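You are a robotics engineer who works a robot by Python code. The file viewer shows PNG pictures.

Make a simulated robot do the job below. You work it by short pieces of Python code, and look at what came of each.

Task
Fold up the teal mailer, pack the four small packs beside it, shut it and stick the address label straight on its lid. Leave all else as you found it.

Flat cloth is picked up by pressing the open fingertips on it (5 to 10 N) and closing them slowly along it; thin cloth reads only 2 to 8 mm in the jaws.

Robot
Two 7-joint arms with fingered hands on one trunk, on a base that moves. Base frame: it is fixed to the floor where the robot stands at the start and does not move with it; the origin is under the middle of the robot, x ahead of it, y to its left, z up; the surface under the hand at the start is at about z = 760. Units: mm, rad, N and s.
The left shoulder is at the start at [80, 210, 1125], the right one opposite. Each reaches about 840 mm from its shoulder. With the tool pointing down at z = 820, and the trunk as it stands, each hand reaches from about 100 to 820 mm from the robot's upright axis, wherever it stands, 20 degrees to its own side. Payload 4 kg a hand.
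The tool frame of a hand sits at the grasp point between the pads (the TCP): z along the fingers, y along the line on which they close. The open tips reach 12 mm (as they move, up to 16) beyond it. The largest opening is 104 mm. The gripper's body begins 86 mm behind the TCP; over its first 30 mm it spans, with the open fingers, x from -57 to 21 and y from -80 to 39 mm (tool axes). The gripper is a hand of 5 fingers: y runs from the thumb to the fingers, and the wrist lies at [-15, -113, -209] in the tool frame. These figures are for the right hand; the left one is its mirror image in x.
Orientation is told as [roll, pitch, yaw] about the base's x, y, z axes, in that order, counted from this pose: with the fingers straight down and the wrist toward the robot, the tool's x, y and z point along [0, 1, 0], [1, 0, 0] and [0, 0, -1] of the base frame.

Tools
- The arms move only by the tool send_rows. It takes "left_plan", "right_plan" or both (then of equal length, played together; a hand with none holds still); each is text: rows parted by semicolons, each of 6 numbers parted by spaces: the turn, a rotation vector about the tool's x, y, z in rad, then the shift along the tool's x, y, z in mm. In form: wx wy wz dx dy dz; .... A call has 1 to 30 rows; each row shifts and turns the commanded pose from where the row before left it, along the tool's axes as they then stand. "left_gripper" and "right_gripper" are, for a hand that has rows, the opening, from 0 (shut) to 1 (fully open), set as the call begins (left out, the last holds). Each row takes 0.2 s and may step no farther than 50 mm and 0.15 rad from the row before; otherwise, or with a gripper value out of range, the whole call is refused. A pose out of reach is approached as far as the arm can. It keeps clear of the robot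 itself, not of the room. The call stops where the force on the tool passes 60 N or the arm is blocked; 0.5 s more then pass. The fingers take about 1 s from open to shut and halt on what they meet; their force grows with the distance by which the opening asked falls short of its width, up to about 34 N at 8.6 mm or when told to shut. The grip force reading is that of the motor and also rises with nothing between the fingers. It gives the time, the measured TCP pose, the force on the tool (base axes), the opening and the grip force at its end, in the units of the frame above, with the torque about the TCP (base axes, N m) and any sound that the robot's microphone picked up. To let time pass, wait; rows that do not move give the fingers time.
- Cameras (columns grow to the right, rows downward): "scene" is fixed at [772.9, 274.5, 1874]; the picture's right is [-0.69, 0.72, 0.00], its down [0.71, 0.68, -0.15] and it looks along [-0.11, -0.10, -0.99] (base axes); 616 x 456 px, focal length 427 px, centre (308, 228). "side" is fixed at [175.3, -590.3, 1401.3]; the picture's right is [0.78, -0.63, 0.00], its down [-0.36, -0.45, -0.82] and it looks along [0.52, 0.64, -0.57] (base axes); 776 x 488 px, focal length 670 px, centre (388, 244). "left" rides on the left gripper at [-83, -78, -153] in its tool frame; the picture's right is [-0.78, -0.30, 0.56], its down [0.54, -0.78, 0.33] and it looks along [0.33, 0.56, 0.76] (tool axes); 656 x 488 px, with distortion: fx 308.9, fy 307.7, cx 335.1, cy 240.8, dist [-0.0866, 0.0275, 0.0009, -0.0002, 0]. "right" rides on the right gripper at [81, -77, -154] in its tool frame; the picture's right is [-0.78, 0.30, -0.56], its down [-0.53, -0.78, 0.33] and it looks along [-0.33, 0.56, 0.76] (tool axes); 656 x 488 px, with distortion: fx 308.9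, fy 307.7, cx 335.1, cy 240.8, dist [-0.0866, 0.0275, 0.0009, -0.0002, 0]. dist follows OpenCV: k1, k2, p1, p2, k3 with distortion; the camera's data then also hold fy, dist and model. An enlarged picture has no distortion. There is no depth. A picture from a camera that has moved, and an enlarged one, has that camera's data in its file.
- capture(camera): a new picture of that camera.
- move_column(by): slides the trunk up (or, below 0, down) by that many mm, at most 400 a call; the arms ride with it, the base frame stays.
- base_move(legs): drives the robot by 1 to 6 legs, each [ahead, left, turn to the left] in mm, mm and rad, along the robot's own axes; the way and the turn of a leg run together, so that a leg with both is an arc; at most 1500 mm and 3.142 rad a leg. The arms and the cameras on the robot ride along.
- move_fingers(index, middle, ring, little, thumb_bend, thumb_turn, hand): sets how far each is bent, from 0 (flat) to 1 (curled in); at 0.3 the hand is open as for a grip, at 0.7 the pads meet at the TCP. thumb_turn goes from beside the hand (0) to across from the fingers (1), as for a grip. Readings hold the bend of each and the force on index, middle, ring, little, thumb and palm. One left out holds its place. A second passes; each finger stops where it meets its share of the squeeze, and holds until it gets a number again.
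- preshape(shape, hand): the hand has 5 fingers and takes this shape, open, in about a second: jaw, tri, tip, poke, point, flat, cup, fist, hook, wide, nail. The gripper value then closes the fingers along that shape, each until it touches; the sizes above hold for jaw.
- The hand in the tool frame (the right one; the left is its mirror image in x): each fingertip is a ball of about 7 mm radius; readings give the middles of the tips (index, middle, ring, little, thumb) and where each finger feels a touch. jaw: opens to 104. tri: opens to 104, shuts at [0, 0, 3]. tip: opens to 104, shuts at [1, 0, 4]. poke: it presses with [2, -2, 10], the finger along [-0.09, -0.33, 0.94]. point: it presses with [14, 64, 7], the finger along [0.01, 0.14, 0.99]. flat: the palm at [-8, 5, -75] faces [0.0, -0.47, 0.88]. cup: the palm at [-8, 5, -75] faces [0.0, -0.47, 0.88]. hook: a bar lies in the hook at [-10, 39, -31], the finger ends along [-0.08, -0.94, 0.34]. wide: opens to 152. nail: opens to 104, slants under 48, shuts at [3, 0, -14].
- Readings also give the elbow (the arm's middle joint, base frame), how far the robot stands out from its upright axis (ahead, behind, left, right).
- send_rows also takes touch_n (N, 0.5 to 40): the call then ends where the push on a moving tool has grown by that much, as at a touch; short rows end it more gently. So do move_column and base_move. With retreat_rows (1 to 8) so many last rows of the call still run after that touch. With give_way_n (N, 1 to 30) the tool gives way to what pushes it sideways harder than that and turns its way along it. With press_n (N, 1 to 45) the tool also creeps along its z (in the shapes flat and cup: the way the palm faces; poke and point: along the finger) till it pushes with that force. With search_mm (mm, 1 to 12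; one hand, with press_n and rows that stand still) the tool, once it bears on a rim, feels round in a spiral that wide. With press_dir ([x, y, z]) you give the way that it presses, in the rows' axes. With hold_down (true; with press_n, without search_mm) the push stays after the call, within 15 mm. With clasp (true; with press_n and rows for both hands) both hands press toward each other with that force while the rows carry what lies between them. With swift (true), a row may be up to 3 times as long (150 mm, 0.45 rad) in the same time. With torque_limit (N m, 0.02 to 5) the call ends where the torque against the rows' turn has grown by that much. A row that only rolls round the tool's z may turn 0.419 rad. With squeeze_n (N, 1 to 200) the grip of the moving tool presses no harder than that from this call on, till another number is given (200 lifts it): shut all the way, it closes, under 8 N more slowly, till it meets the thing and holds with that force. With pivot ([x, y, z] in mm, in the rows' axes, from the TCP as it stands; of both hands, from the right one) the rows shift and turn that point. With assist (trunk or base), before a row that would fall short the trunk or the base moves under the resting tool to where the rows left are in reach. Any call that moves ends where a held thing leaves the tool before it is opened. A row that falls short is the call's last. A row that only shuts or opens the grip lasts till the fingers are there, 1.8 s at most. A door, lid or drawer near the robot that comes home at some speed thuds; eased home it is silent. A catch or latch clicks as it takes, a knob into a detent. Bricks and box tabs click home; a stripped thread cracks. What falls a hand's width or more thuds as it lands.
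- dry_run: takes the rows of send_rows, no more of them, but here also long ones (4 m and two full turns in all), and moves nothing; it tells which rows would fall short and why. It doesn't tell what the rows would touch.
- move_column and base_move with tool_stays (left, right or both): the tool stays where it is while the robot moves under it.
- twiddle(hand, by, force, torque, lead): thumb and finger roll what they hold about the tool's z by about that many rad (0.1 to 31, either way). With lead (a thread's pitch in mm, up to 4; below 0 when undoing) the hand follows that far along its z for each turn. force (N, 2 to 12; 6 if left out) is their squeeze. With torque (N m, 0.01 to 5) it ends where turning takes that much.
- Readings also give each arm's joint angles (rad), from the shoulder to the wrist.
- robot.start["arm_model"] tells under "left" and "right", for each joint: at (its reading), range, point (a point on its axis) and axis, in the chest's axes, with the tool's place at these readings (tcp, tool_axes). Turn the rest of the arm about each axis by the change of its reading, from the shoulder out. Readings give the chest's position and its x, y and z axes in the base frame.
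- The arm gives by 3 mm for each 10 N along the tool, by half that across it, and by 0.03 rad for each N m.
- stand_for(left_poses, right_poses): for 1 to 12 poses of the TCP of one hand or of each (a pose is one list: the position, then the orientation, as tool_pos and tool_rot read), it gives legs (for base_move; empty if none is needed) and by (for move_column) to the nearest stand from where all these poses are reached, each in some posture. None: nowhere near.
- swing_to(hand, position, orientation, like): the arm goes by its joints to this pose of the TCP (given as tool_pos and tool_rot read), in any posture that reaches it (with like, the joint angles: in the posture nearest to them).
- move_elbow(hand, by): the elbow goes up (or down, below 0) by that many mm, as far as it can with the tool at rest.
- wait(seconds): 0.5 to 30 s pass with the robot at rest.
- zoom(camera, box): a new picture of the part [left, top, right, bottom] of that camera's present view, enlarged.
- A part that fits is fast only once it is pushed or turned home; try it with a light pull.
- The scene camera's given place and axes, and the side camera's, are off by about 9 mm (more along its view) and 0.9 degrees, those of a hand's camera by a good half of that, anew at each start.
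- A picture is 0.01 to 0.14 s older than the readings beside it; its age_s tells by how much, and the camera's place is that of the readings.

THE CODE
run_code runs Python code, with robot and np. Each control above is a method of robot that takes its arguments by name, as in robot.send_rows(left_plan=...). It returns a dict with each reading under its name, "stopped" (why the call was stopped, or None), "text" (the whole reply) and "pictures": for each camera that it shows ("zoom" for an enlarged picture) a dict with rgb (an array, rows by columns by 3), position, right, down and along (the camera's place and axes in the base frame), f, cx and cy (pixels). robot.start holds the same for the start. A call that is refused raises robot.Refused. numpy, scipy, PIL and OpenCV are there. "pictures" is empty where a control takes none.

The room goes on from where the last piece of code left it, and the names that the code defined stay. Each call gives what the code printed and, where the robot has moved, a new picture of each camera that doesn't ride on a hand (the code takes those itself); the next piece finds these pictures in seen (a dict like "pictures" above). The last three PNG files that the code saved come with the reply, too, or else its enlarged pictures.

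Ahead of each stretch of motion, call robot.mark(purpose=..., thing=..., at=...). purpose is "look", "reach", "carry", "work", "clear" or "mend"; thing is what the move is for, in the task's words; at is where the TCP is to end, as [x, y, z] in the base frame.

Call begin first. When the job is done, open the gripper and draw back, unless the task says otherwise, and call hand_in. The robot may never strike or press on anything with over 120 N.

Request:
begin()

```text
The code runs in /workdir/runs/start0.
clock: 0.0
left_tool_pos: [457.4, 340.1, 1008.4]
left_tool_rot: [-0.001, 0.002, 0.001]
left_ft_force: [0.6, 0.2, 0.1]
left_wrist_torque: [0.03, 0.01, 0.01]
left_gripper_width: 103.8
left_finger_force: 0.1
left_shape: jaw
left_bend: [0.3, 0.3, 0.3, 0.3, 0.3, 0.97]
left_finger forces: [0.0, 0.1, 0.1, 0.0, 0.1, 0.0]
left_fingertips: [[-5.1, 57.9, 2.6], [10.6, 59.0, 3.6], [28.3, 59.5, 0.2], [43.2, 56.7, -19.3], [-0.4, -59.3, 2.0]]
left_joint angles: [0.925, 1.011, -0.497, 1.913, 0.808, -2.014, 0.162]
left_elbow: [219.0, 411.9, 950.9]
right_tool_pos: [424.5, -54.3, 1039.2]
right_tool_rot: [-0.001, 0.0, -0.001]
right_ft_force: [-0.7, -0.4, 0.4]
right_wrist_torque: [0.03, -0.01, -0.01]
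right_gripper_width: 103.6
right_finger_force: 0.0
right_shape: jaw
right_bend: [0.3, 0.3, 0.3, 0.3, 0.3, 0.97]
right_finger forces: [0.1, 0.0, 0.0, 0.0, 0.0, 0.1]
right_fingertips: [[5.7, 58.0, 2.8], [-10.6, 59.5, 3.8], [-27.7, 58.8, 0.0], [-43.7, 57.4, -19.1], [0.2, -59.6, 1.7]]
right_joint angles: [-1.093, 1.168, 0.595, 1.981, -1.07, -2.012, -0.335]
right_elbow: [193.9, 35.7, 992.6]
trunk travel left (down, up): [-500.0, 340.0]
robot x, y, heading: [-1.6, -0.7, -0.001]
stands out: [534.0, 270.0, 481.0, 295.0]
chest position: [2.5, 3.0, 1125.9]
chest axes: [[1.0, 0.0, -0.0022], [0.0, 1.0, -0.0015], [0.0022, 0.0015, 1.0]]
at 0 s; pictures: scene, side
```

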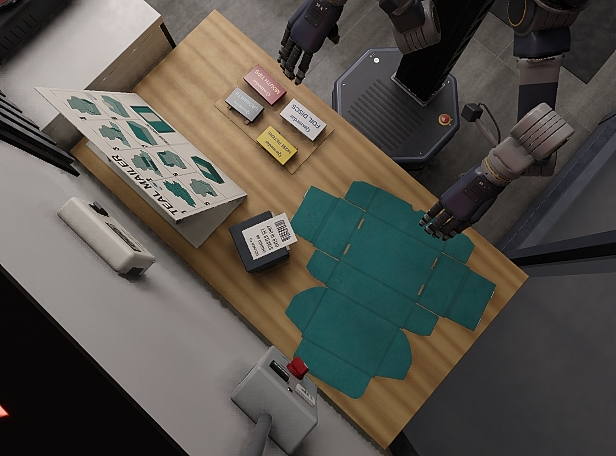

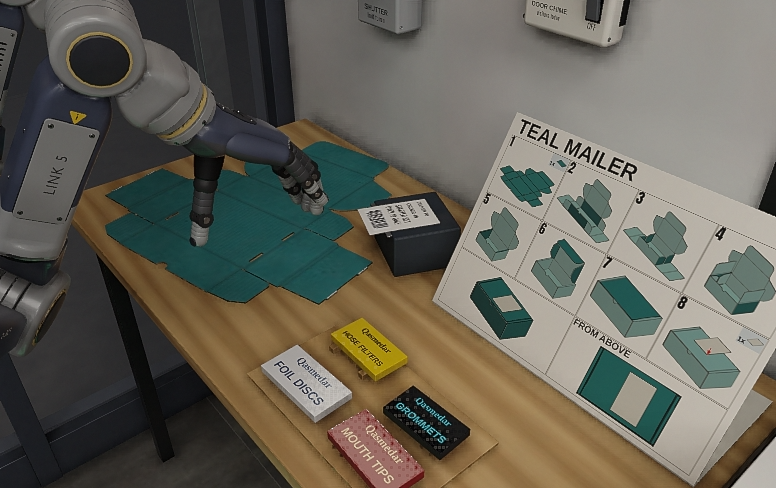

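```python
print(robot.start.keys())
print(robot.start['arm_model'])
r=robot.zoom(camera="side", box=[430,100,776,488])
print(r.keys()); print({k:v for k,v in r['pictures']['zoom'].items() if k!='rgb'}, r['pictures']['zoom']['rgb'].shape)
r=robot.zoom(camera="scene", box=[270,165,510,410])
r=robot.zoom(camera="side", box=[90,120,470,320])
```

```text
dict_keys(['stopped', 'text', 'clock', 'left_tool_pos', 'left_tool_rot', 'left_ft_force', 'left_wrist_torque', 'left_gripper_width', 'left_finger_force', 'left_shape', 'left_bend', 'left_finger forces', 'left_fingertips', 'left_joint angles', 'left_elbow', 'right_tool_pos', 'right_tool_rot', 'right_ft_force', 'right_wrist_torque', 'right_gripper_width', 'right_finger_force', 'right_shape', 'right_bend', 'right_finger forces', 'right_fingertips', 'right_joint angles', 'right_elbow', 'trunk travel left (down, up)', 'robot x, y, heading', 'stands out', 'chest position', 'chest axes', 'pictures', 'arm_model'])
{'left': {'at': [0.92433, 1.0102, -0.49829, 1.91288, 0.80774, -2.01359, 0.16249], 'range': [[-1.8675, 1.8675], [-1.15192, 2.16421], [-2.56563, 2.56563], [0.03491, 2.56563], [-2.86234, 2.86234], [-2.00713, 2.00713], [-3.00197, 3.00197]], 'point': [[77.3, 208.2, 70.6], [77.5, 208.3, 0.6], [123.5, 269.2, -47.1], [217.7, 409.7, -173.2], [246.9, 382.2, -83.8], [339.0, 352.0, 95.8], [381.3, 352.1, 40.0]], 'axis': [[-0.0022, -0.0015, 1.0], [0.7982, -0.6023, 0.0009], [-0.5113, -0.6768, 0.5296], [0.549, -0.7313, -0.4046], [-0.4513, 0.148, -0.88], [-0.1289, -0.9866, -0.0998], [-0.6045, -0.0016, 0.7966]], 'slides': [False, False, False, False, False, False, False], 'tcp': [453.2, 337.4, -113.1], 'tool_axes': [[0.0, 1.0, 0.002], [1.0, 0.0, 0.0034], [0.0034, 0.002, -1.0]]}, 'right': {'at': [-1.09258, 1.16797, 0.59498, 1.98182, -1.07024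, -2.01289, -0.33545], 'range': [[-1.8675, 1.8675], [-1.15192, 2.16421], [-2.56563, 2.56563], [0.03491, 2.56563], [-2.86234, 2.86234], [-2.00713, 2.00713], [-3.00197, 3.00197]], 'point': [[77.3, -211.8, 70.0], [77.5, -211.7, 0.0], [115.7, -138.1, -35.1], [191.9, 32.9, -132.3], [219.5, -11.1, -49.1], [305.6, -72.2, 125.4], [347.8, -72.1, 69.6]], 'axis': [[0.0022, 0.0015, -1.0], [0.8878, -0.4602, 0.0013], [0.4242, 0.8173, -0.3899], [0.6352, -0.5754, -0.5151], [0.4222, -0.2998, 0.8555], [-0.2625, -0.9437, -0.2012], [0.6036, 0.0021, -0.7973]], 'slides': [False, False, False, False, False, False, False], 'tcp': [419.5, -56.7, -83.5], 'tool_axes': [[0.0, 1.0, 0.0026], [1.0, -0.0001, 0.0023], [0.0023, 0.0026, -1.0]]}}
dict_keys(['stopped', 'text', '1.26 times; it has an f, cx and cy of its own', 'pictures'])
{'position': array([ 175.3, -590.3, 1401.3]), 'right': array([ 0.7772, -0.6293,  0.    ]), 'down': array([-0.3603, -0.445 , -0.8198]), 'along': array([ 0.5159,  0.6372, -0.5726]), 'f': 843.2, 'cx': 288.0, 'cy': 181.1, 'age_s': 0.081} (488, 776, 3)
at 0 s; pictures: 002_zoom.png, 003_zoom.png, 004_zoom.png
```

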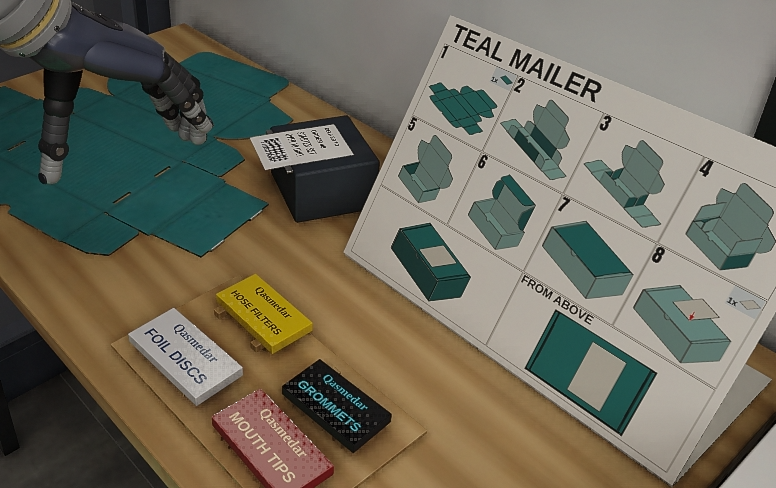

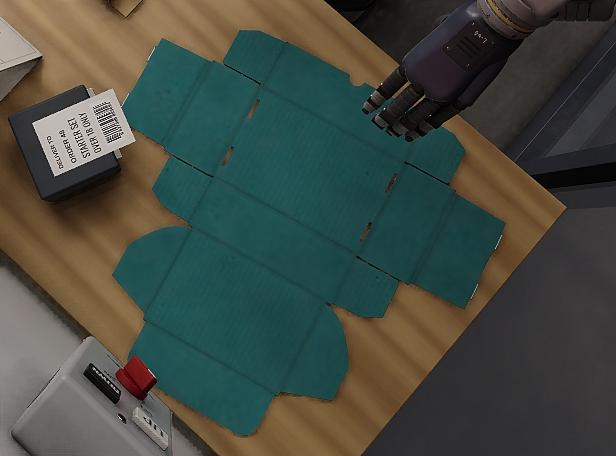

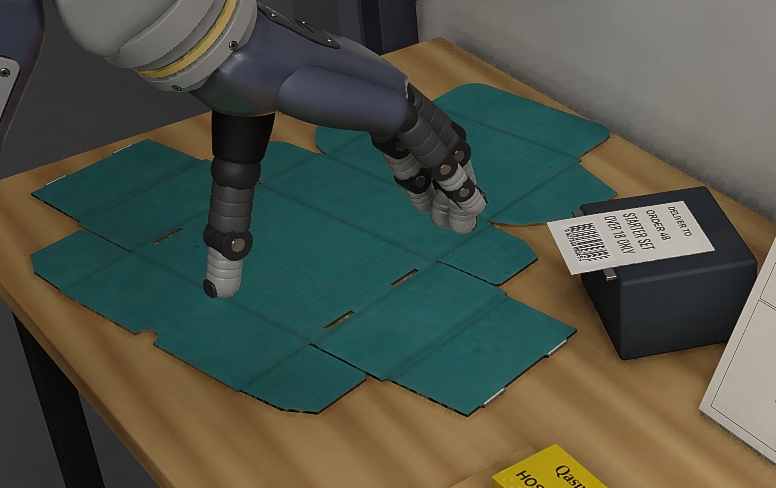

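```python
r=robot.zoom(camera="side", box=[480,130,640,240])
r=robot.zoom(camera="side", box=[610,180,776,320])
r=robot.zoom(camera="side", box=[450,190,610,350])
```

```text
at 0 s; pictures: 005_zoom.png, 006_zoom.png, 007_zoom.png
```

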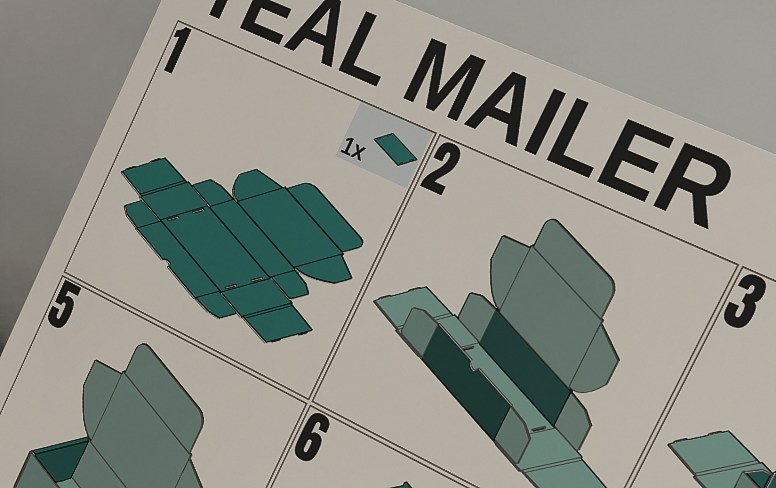

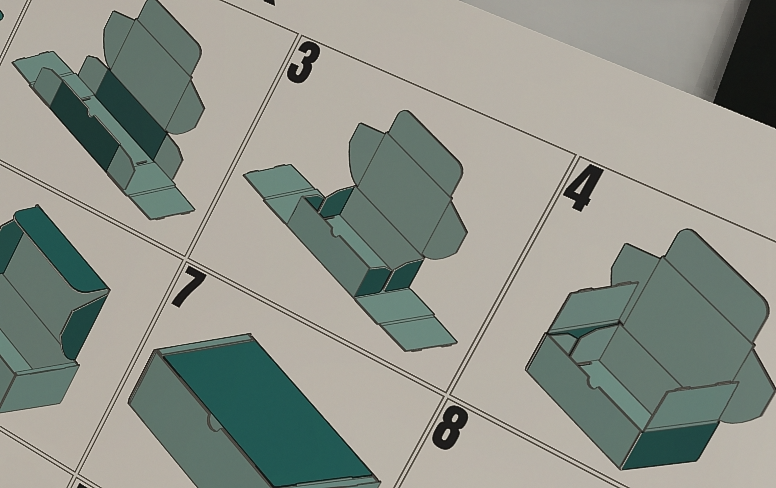

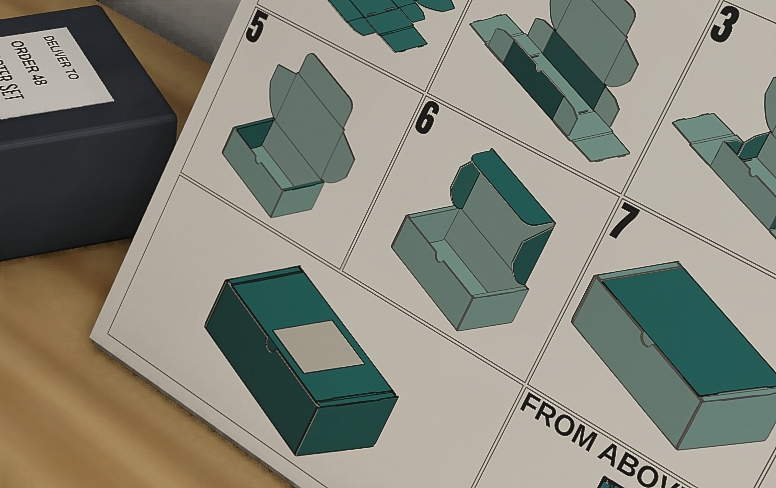

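```python
r=robot.zoom(camera="side", box=[560,260,760,460])
r=robot.zoom(camera="side", box=[240,300,500,488])
r=robot.zoom(camera="scene", box=[205,55,345,185])
```

```text
at 0 s; pictures: 008_zoom.png, 009_zoom.png, 010_zoom.png
```

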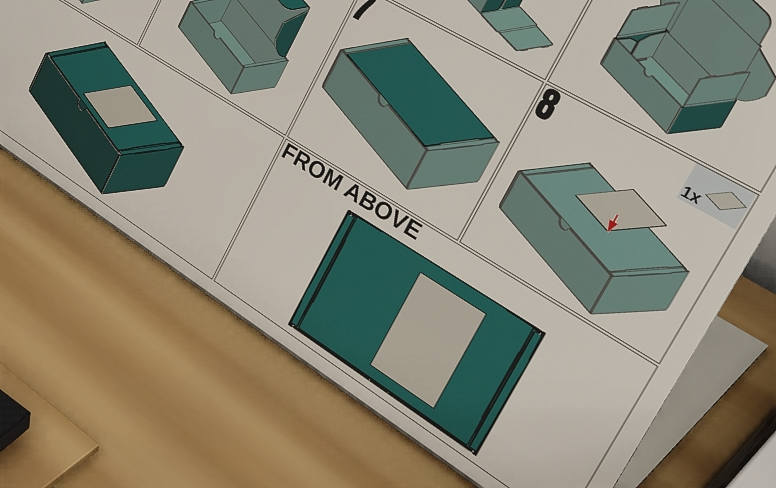

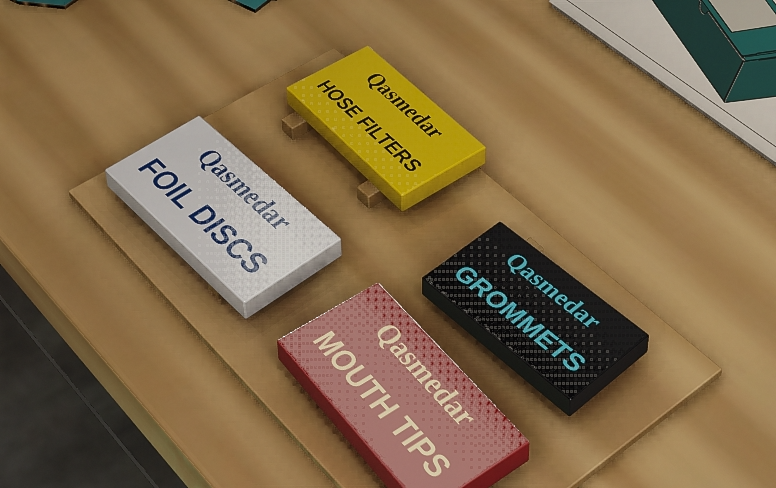

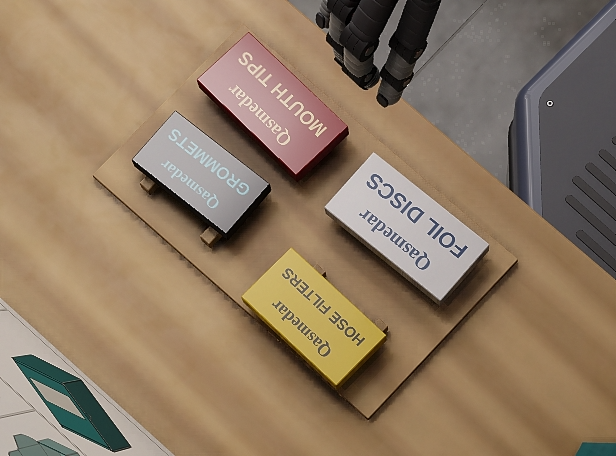

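```python
import cv2, os
from PIL import Image
from scipy.spatial.transform import Rotation as Rot
def save(name, rgb): Image.fromarray(np.asarray(rgb).astype(np.uint8)).save(name)
def cap(c): 
    r=robot.capture(camera=c); return r['pictures'][c]
def zoom(c,box):
    r=robot.zoom(camera=c,box=box); return r['pictures']['zoom']
L0=cap('left'); R0=cap('right'); S0=cap('scene'); D0=cap('side')
for p in (L0,R0,S0,D0): print({k:v for k,v in p.items() if k!='rgb'})
save('l0.png',cv2.resize(L0['rgb'],None,fx=2,fy=2,interpolation=cv2.INTER_CUBIC)); save('r0.png',cv2.resize(R0['rgb'],None,fx=2,fy=2,interpolation=cv2.INTER_CUBIC))
print(os.getcwd(), os.listdir('.'))
```

```text
{'position': array([ 378.8,  258.2, 1162.3]), 'right': array([-0.2962, -0.7766, -0.5561]), 'down': array([-0.7779,  0.534 , -0.3314]), 'along': array([ 0.5543,  0.3344, -0.7622]), 'f': 308.9, 'cx': 335.1, 'cy': 240.8, 'fy': 307.7, 'dist': array([-0.0866,  0.0275,  0.0009, -0.0002,  0.    ]), 'model': 'radial', 'age_s': 0.044}
{'position': array([ 346.6,   27.2, 1193.9]), 'right': array([ 0.2961, -0.776 ,  0.5568]), 'down': array([-0.7774, -0.5345, -0.3316]), 'along': array([ 0.5549, -0.3347, -0.7616]), 'f': 308.9, 'cx': 335.1, 'cy': 240.8, 'fy': 307.7, 'dist': array([-0.0866,  0.0275,  0.0009, -0.0002,  0.    ]), 'model': 'radial', 'age_s': 0.041}
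{'position': array([ 772.9,  274.5, 1874. ]), 'right': array([-0.6924,  0.7215,  0.    ]), 'down': array([ 0.7136,  0.6849, -0.1476]), 'along': array([-0.1065, -0.1022, -0.9891]), 'f': 427.2, 'cx': 308.0, 'cy': 228.0, 'age_s': 0.083}
{'position': array([ 175.3, -590.3, 1401.3]), 'right': array([ 0.7772, -0.6293,  0.    ]), 'down': array([-0.3603, -0.445 , -0.8198]), 'along': array([ 0.5159,  0.6372, -0.5726]), 'f': 670.4, 'cx': 388.0, 'cy': 244.0, 'age_s': 0.081}
/workdir/runs/start0 ['now.json', '.link', '.new', '.mark', '.shown', 'l0.png', 'printed.txt', 'pics', 'r0.png']
at 0 s; pictures: l0.png, r0.png
```

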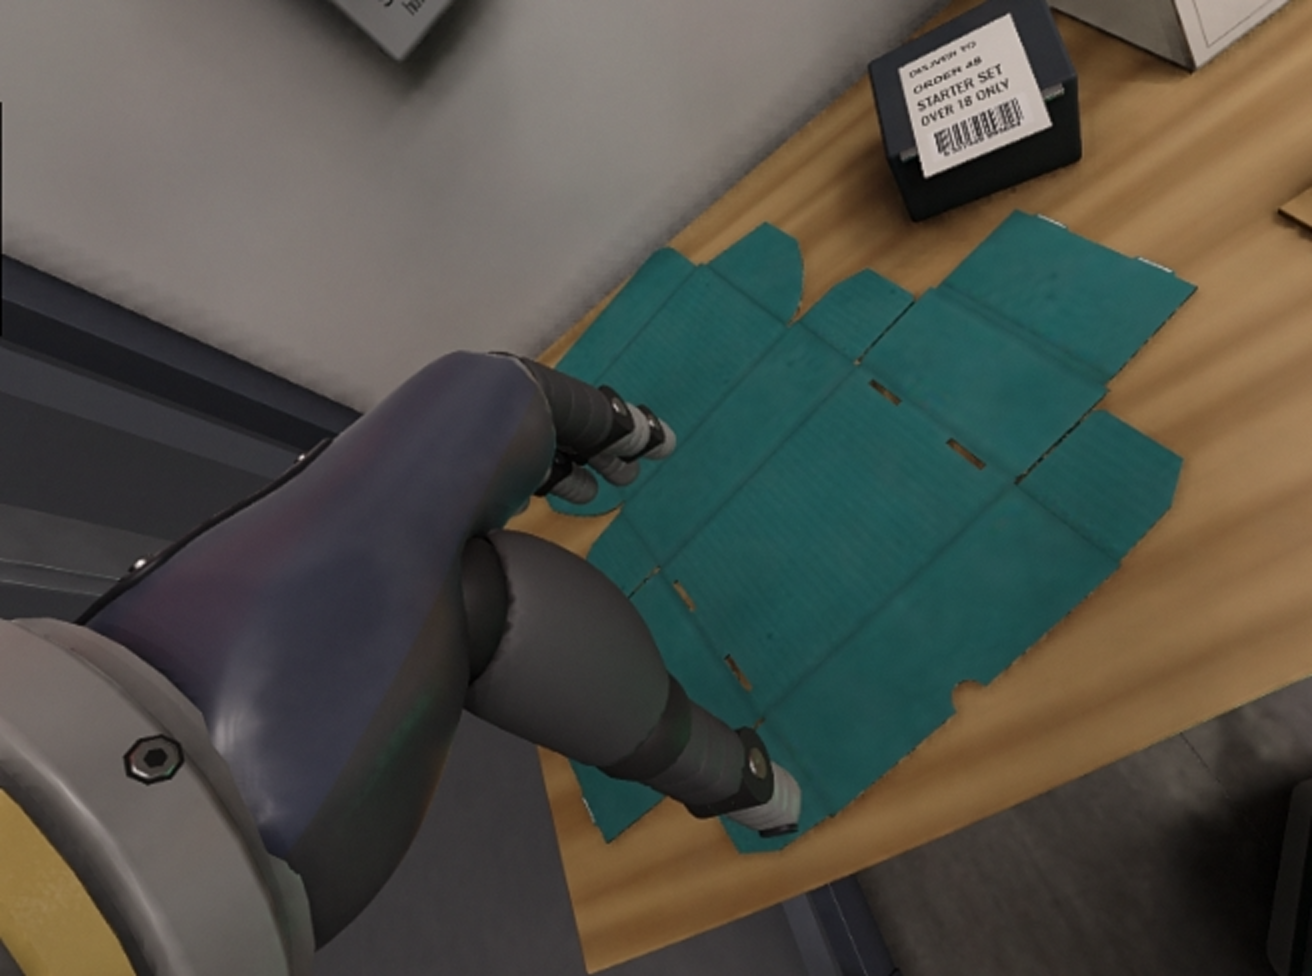

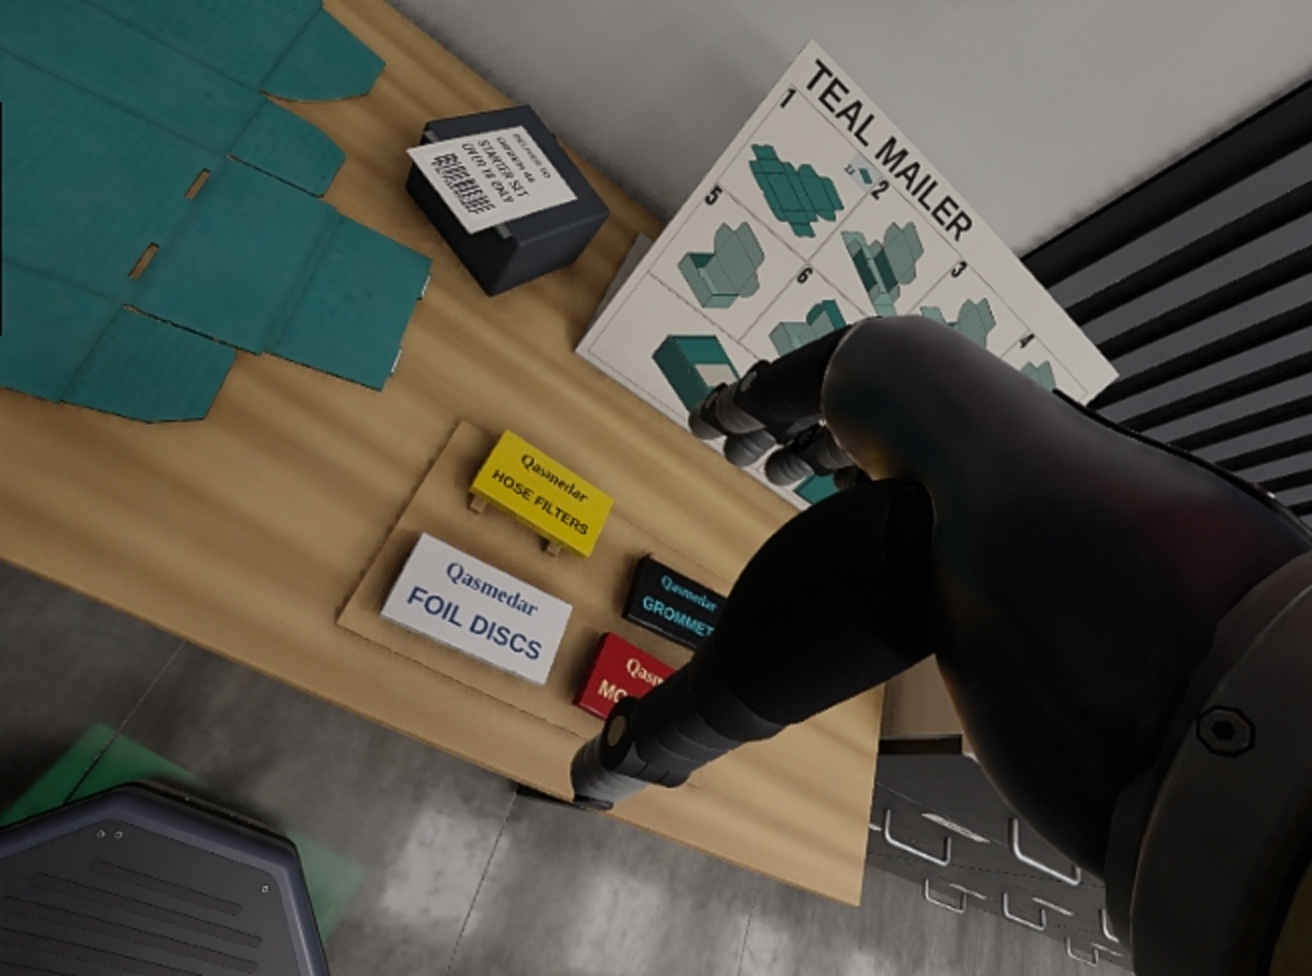

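```python
def proj(p, X):
    X=np.asarray(X,float); d=X-p['position']
    x=d@p['right']; y=d@p['down']; z=d@p['along']
    x=x/z; y=y/z
    if p.get('dist') is not None:
        k1,k2,p1,p2,k3=p['dist']; r2=x*x+y*y; k=1+k1*r2+k2*r2*r2+k3*r2**3
        x,y=x*k+2*p1*x*y+p2*(r2+2*x*x), y*k+p1*(r2+2*y*y)+2*p2*x*y
    return np.stack([p['f']*x+p['cx'], p.get('fy',p['f'])*y+p['cy']],-1)
def ray(p,uv):
    uv=np.asarray(uv,float)
    x=(uv[0]-p['cx'])/p['f']; y=(uv[1]-p['cy'])/p.get('fy',p['f'])
    if p.get('dist') is not None:
        q=cv2.undistortPointsIter(np.array([[[x,y]]]),np.eye(3),np.array(p['dist']),None,None,(cv2.TERM_CRITERIA_COUNT,50,0))[0,0]; x,y=q
    d=p['right']*x+p['down']*y+p['along']; return d/np.linalg.norm(d)
def onz(p,uv,z):
    d=ray(p,uv); return p['position']+d*(z-p['position'][2])/d[2]
def tri(obs):
    A=np.zeros((3,3));b=np.zeros(3)
    for p,uv in obs:
        d=ray(p,uv);M=np.eye(3)-np.outer(d,d);A+=M;b+=M@p['position']
    X=np.linalg.solve(A,b); return X,[np.round(proj(p,X)-uv,1) for p,uv in obs]
def topview(p,z,x0,x1,y0,y1,s=2,grid=50):
    # picture: up = +x, left = +y
    xs=x1-np.arange(int((x1-x0)*s))/s; ys=y1-np.arange(int((y1-y0)*s))/s
    Y,X=np.meshgrid(ys,xs); P=np.stack([X,Y,np.full_like(X,z)],-1)
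    uv=proj(p,P).astype(np.float32)
    im=cv2.remap(np.ascontiguousarray(p['rgb']),uv[...,0],uv[...,1],cv2.INTER_CUBIC)
    if grid:
        for x in np.arange(np.ceil(x0/grid)*grid,x1,grid):
            r=int((x1-x)*s); ov=im.copy(); cv2.line(ov,(0,r),(im.shape[1],r),(255,255,0),1); im=cv2.addWeighted(ov,.3,im,.7,0); cv2.putText(im,str(int(x)),(2,r-2),0,.45,(255,255,0),1)
        for y in np.arange(np.ceil(y0/grid)*grid,y1,grid):
            c=int((y1-y)*s); ov=im.copy(); cv2.line(ov,(c,0),(c,im.shape[0]),(255,255,0),1); im=cv2.addWeighted(ov,.3,im,.7,0); cv2.putText(im,str(int(y)),(c+2,12),0,.45,(255,255,0),1)
    return im
Zs=zoom('scene',[270,165,510,410]); Zd=zoom('side',[90,120,470,320])
save('a.png',topview(Zs,762,330,950,0,680,1.7)); save('b.png',topview(Zd,762,330,950,0,680,1.7)); save('c.png',topview(L0,762,330,950,0,680,1.7))
```

```text
at 0 s; pictures: a.png, b.png, c.png
```

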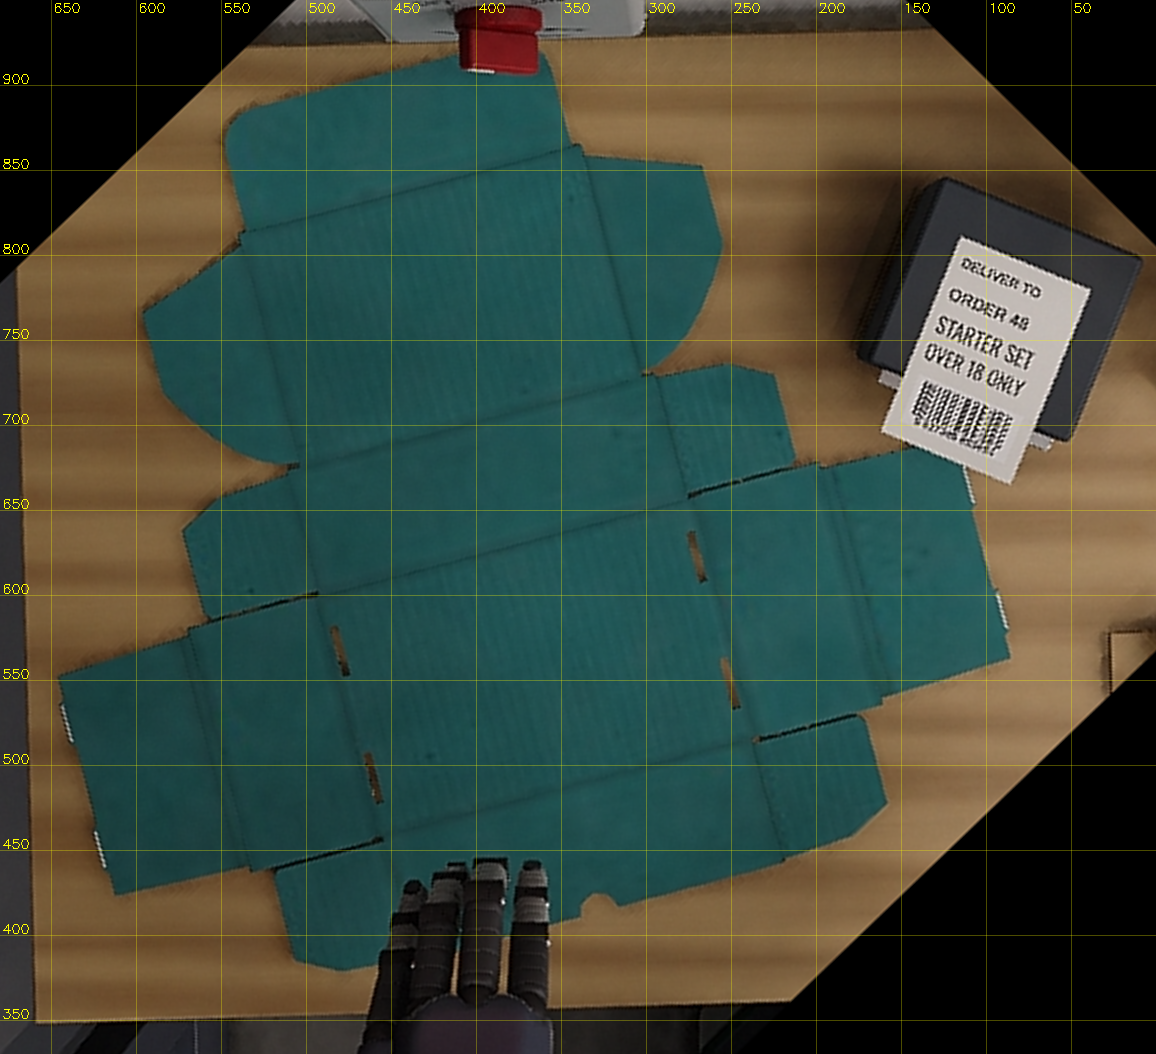

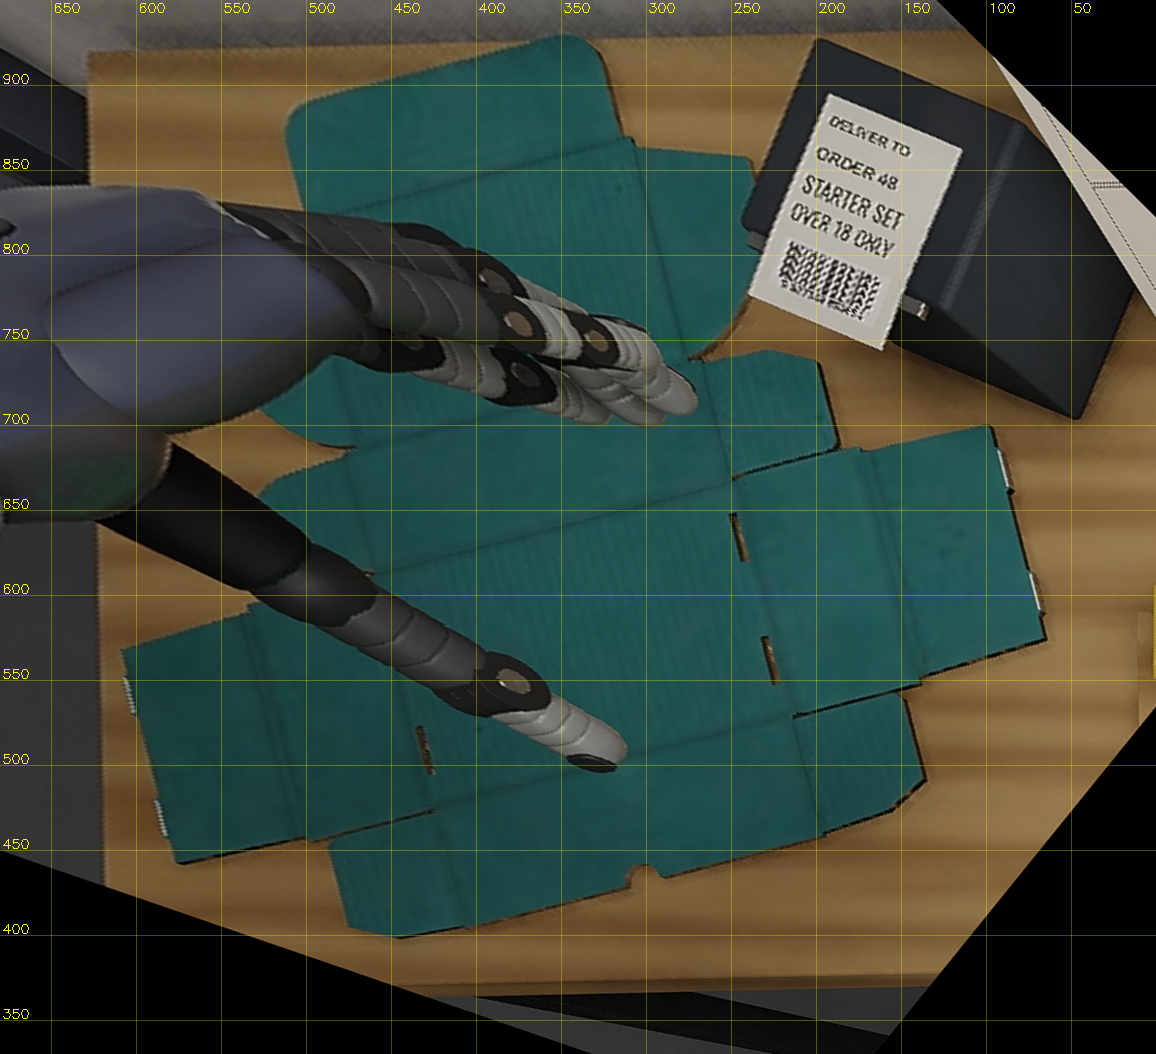

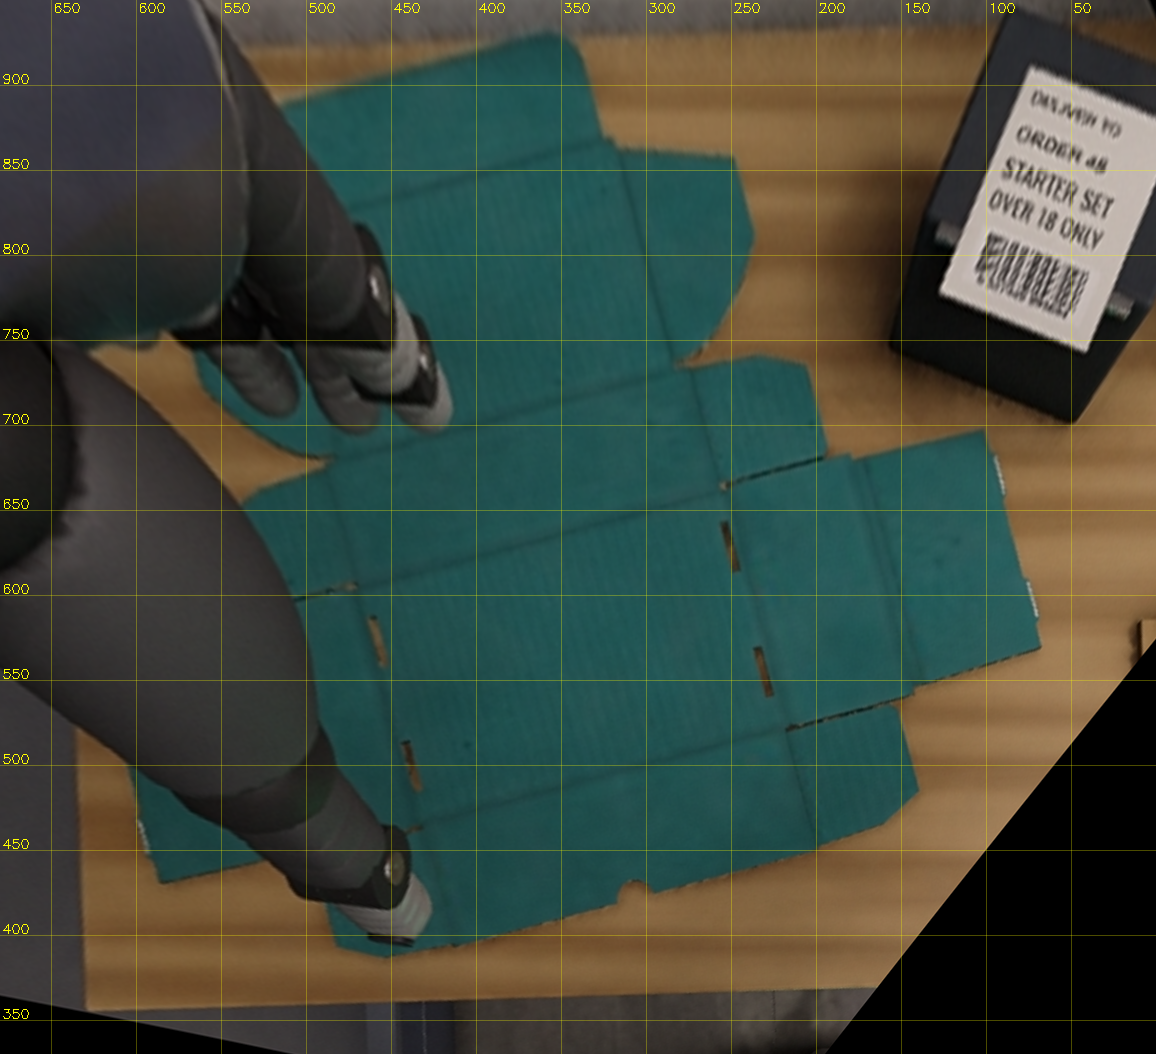

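```python
Z1=zoom('side',[250,225,380,310])
Z2=zoom('side',[95,200,275,310])
Z3=zoom('side',[330,180,470,280])
```

```text
at 0 s; pictures: 017_zoom.png, 018_zoom.png, 019_zoom.png
```

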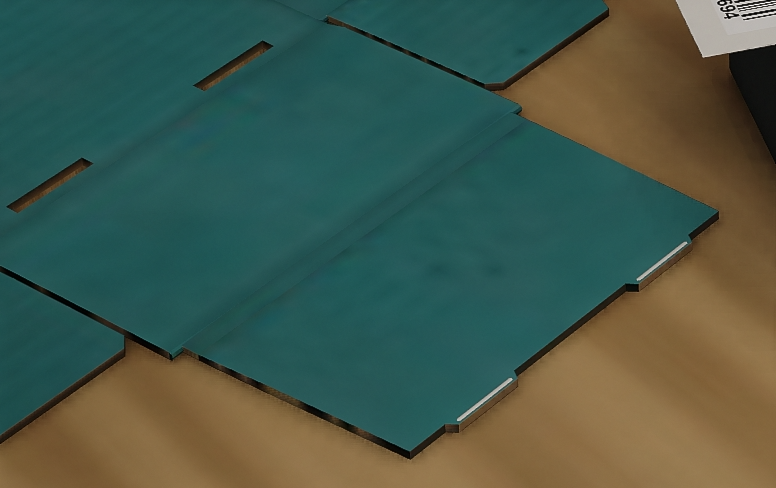

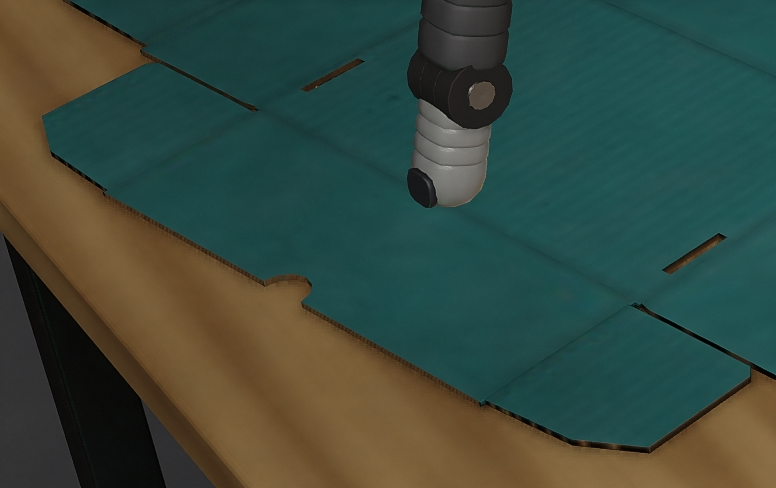

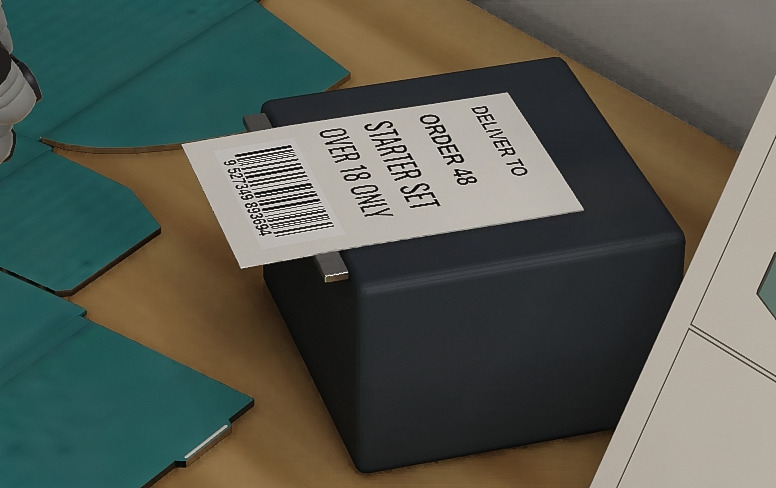

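```python
S1=zoom('scene',[225,170,385,288])
S2=zoom('scene',[380,215,540,333])
S3=zoom('scene',[270,285,450,415])
```

```text
at 0 s; pictures: 020_zoom.png, 021_zoom.png, 022_zoom.png
```

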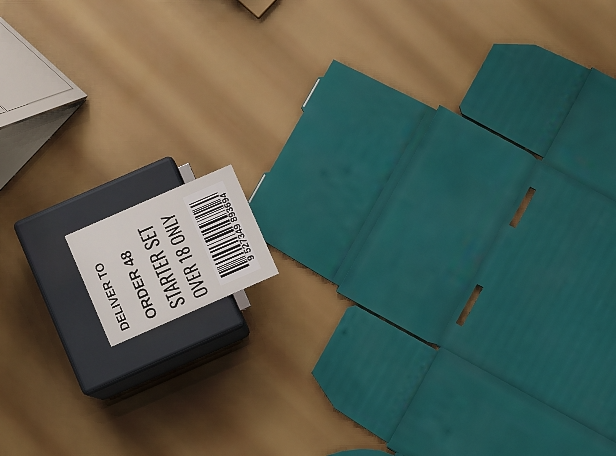

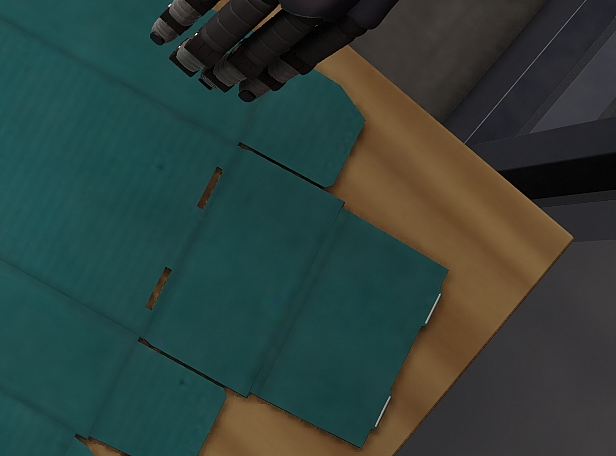

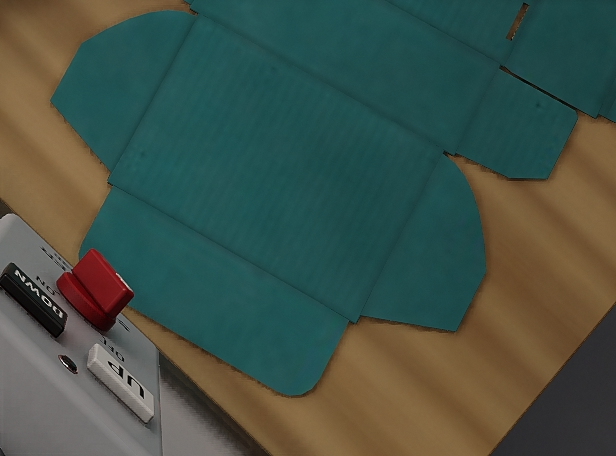

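```python
La=zoom('left',[390,0,656,260])
Lb=zoom('left',[250,250,530,488])
Ra=zoom('right',[30,20,320,230])
```

```text
at 0 s; pictures: 023_zoom.png, 024_zoom.png, 025_zoom.png
```

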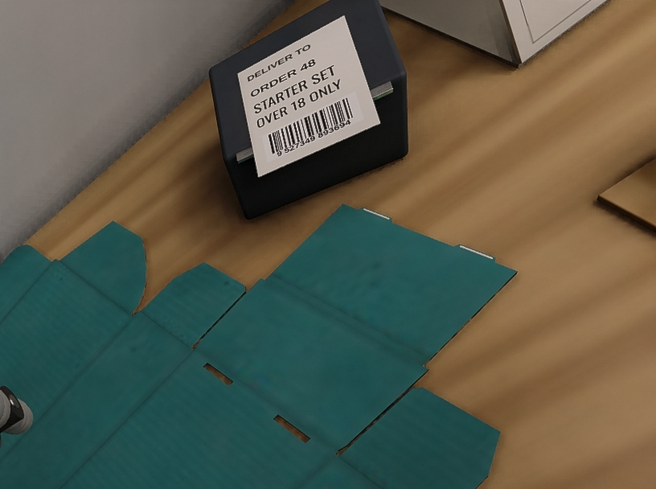

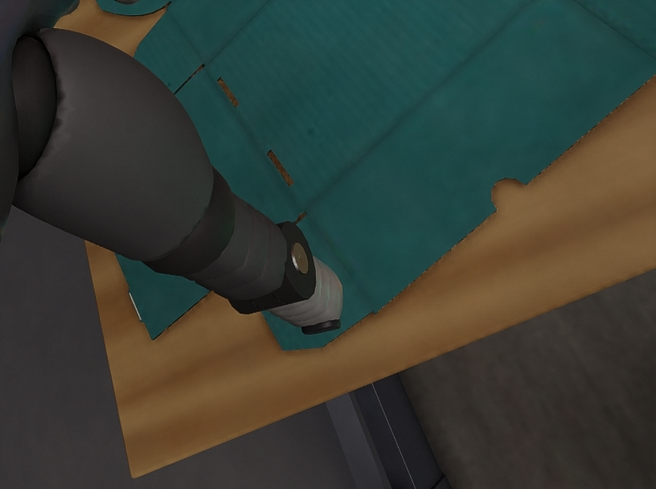

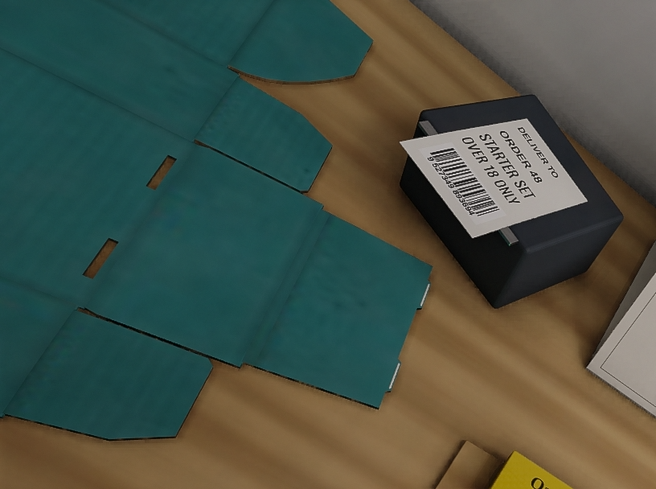

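```python
Rb=zoom('right',[160,190,440,420])
S4=zoom('scene',[205,45,345,185])
Z4=zoom('side',[240,300,500,488])
```

```text
at 0 s; pictures: 026_zoom.png, 027_zoom.png, 028_zoom.png
```

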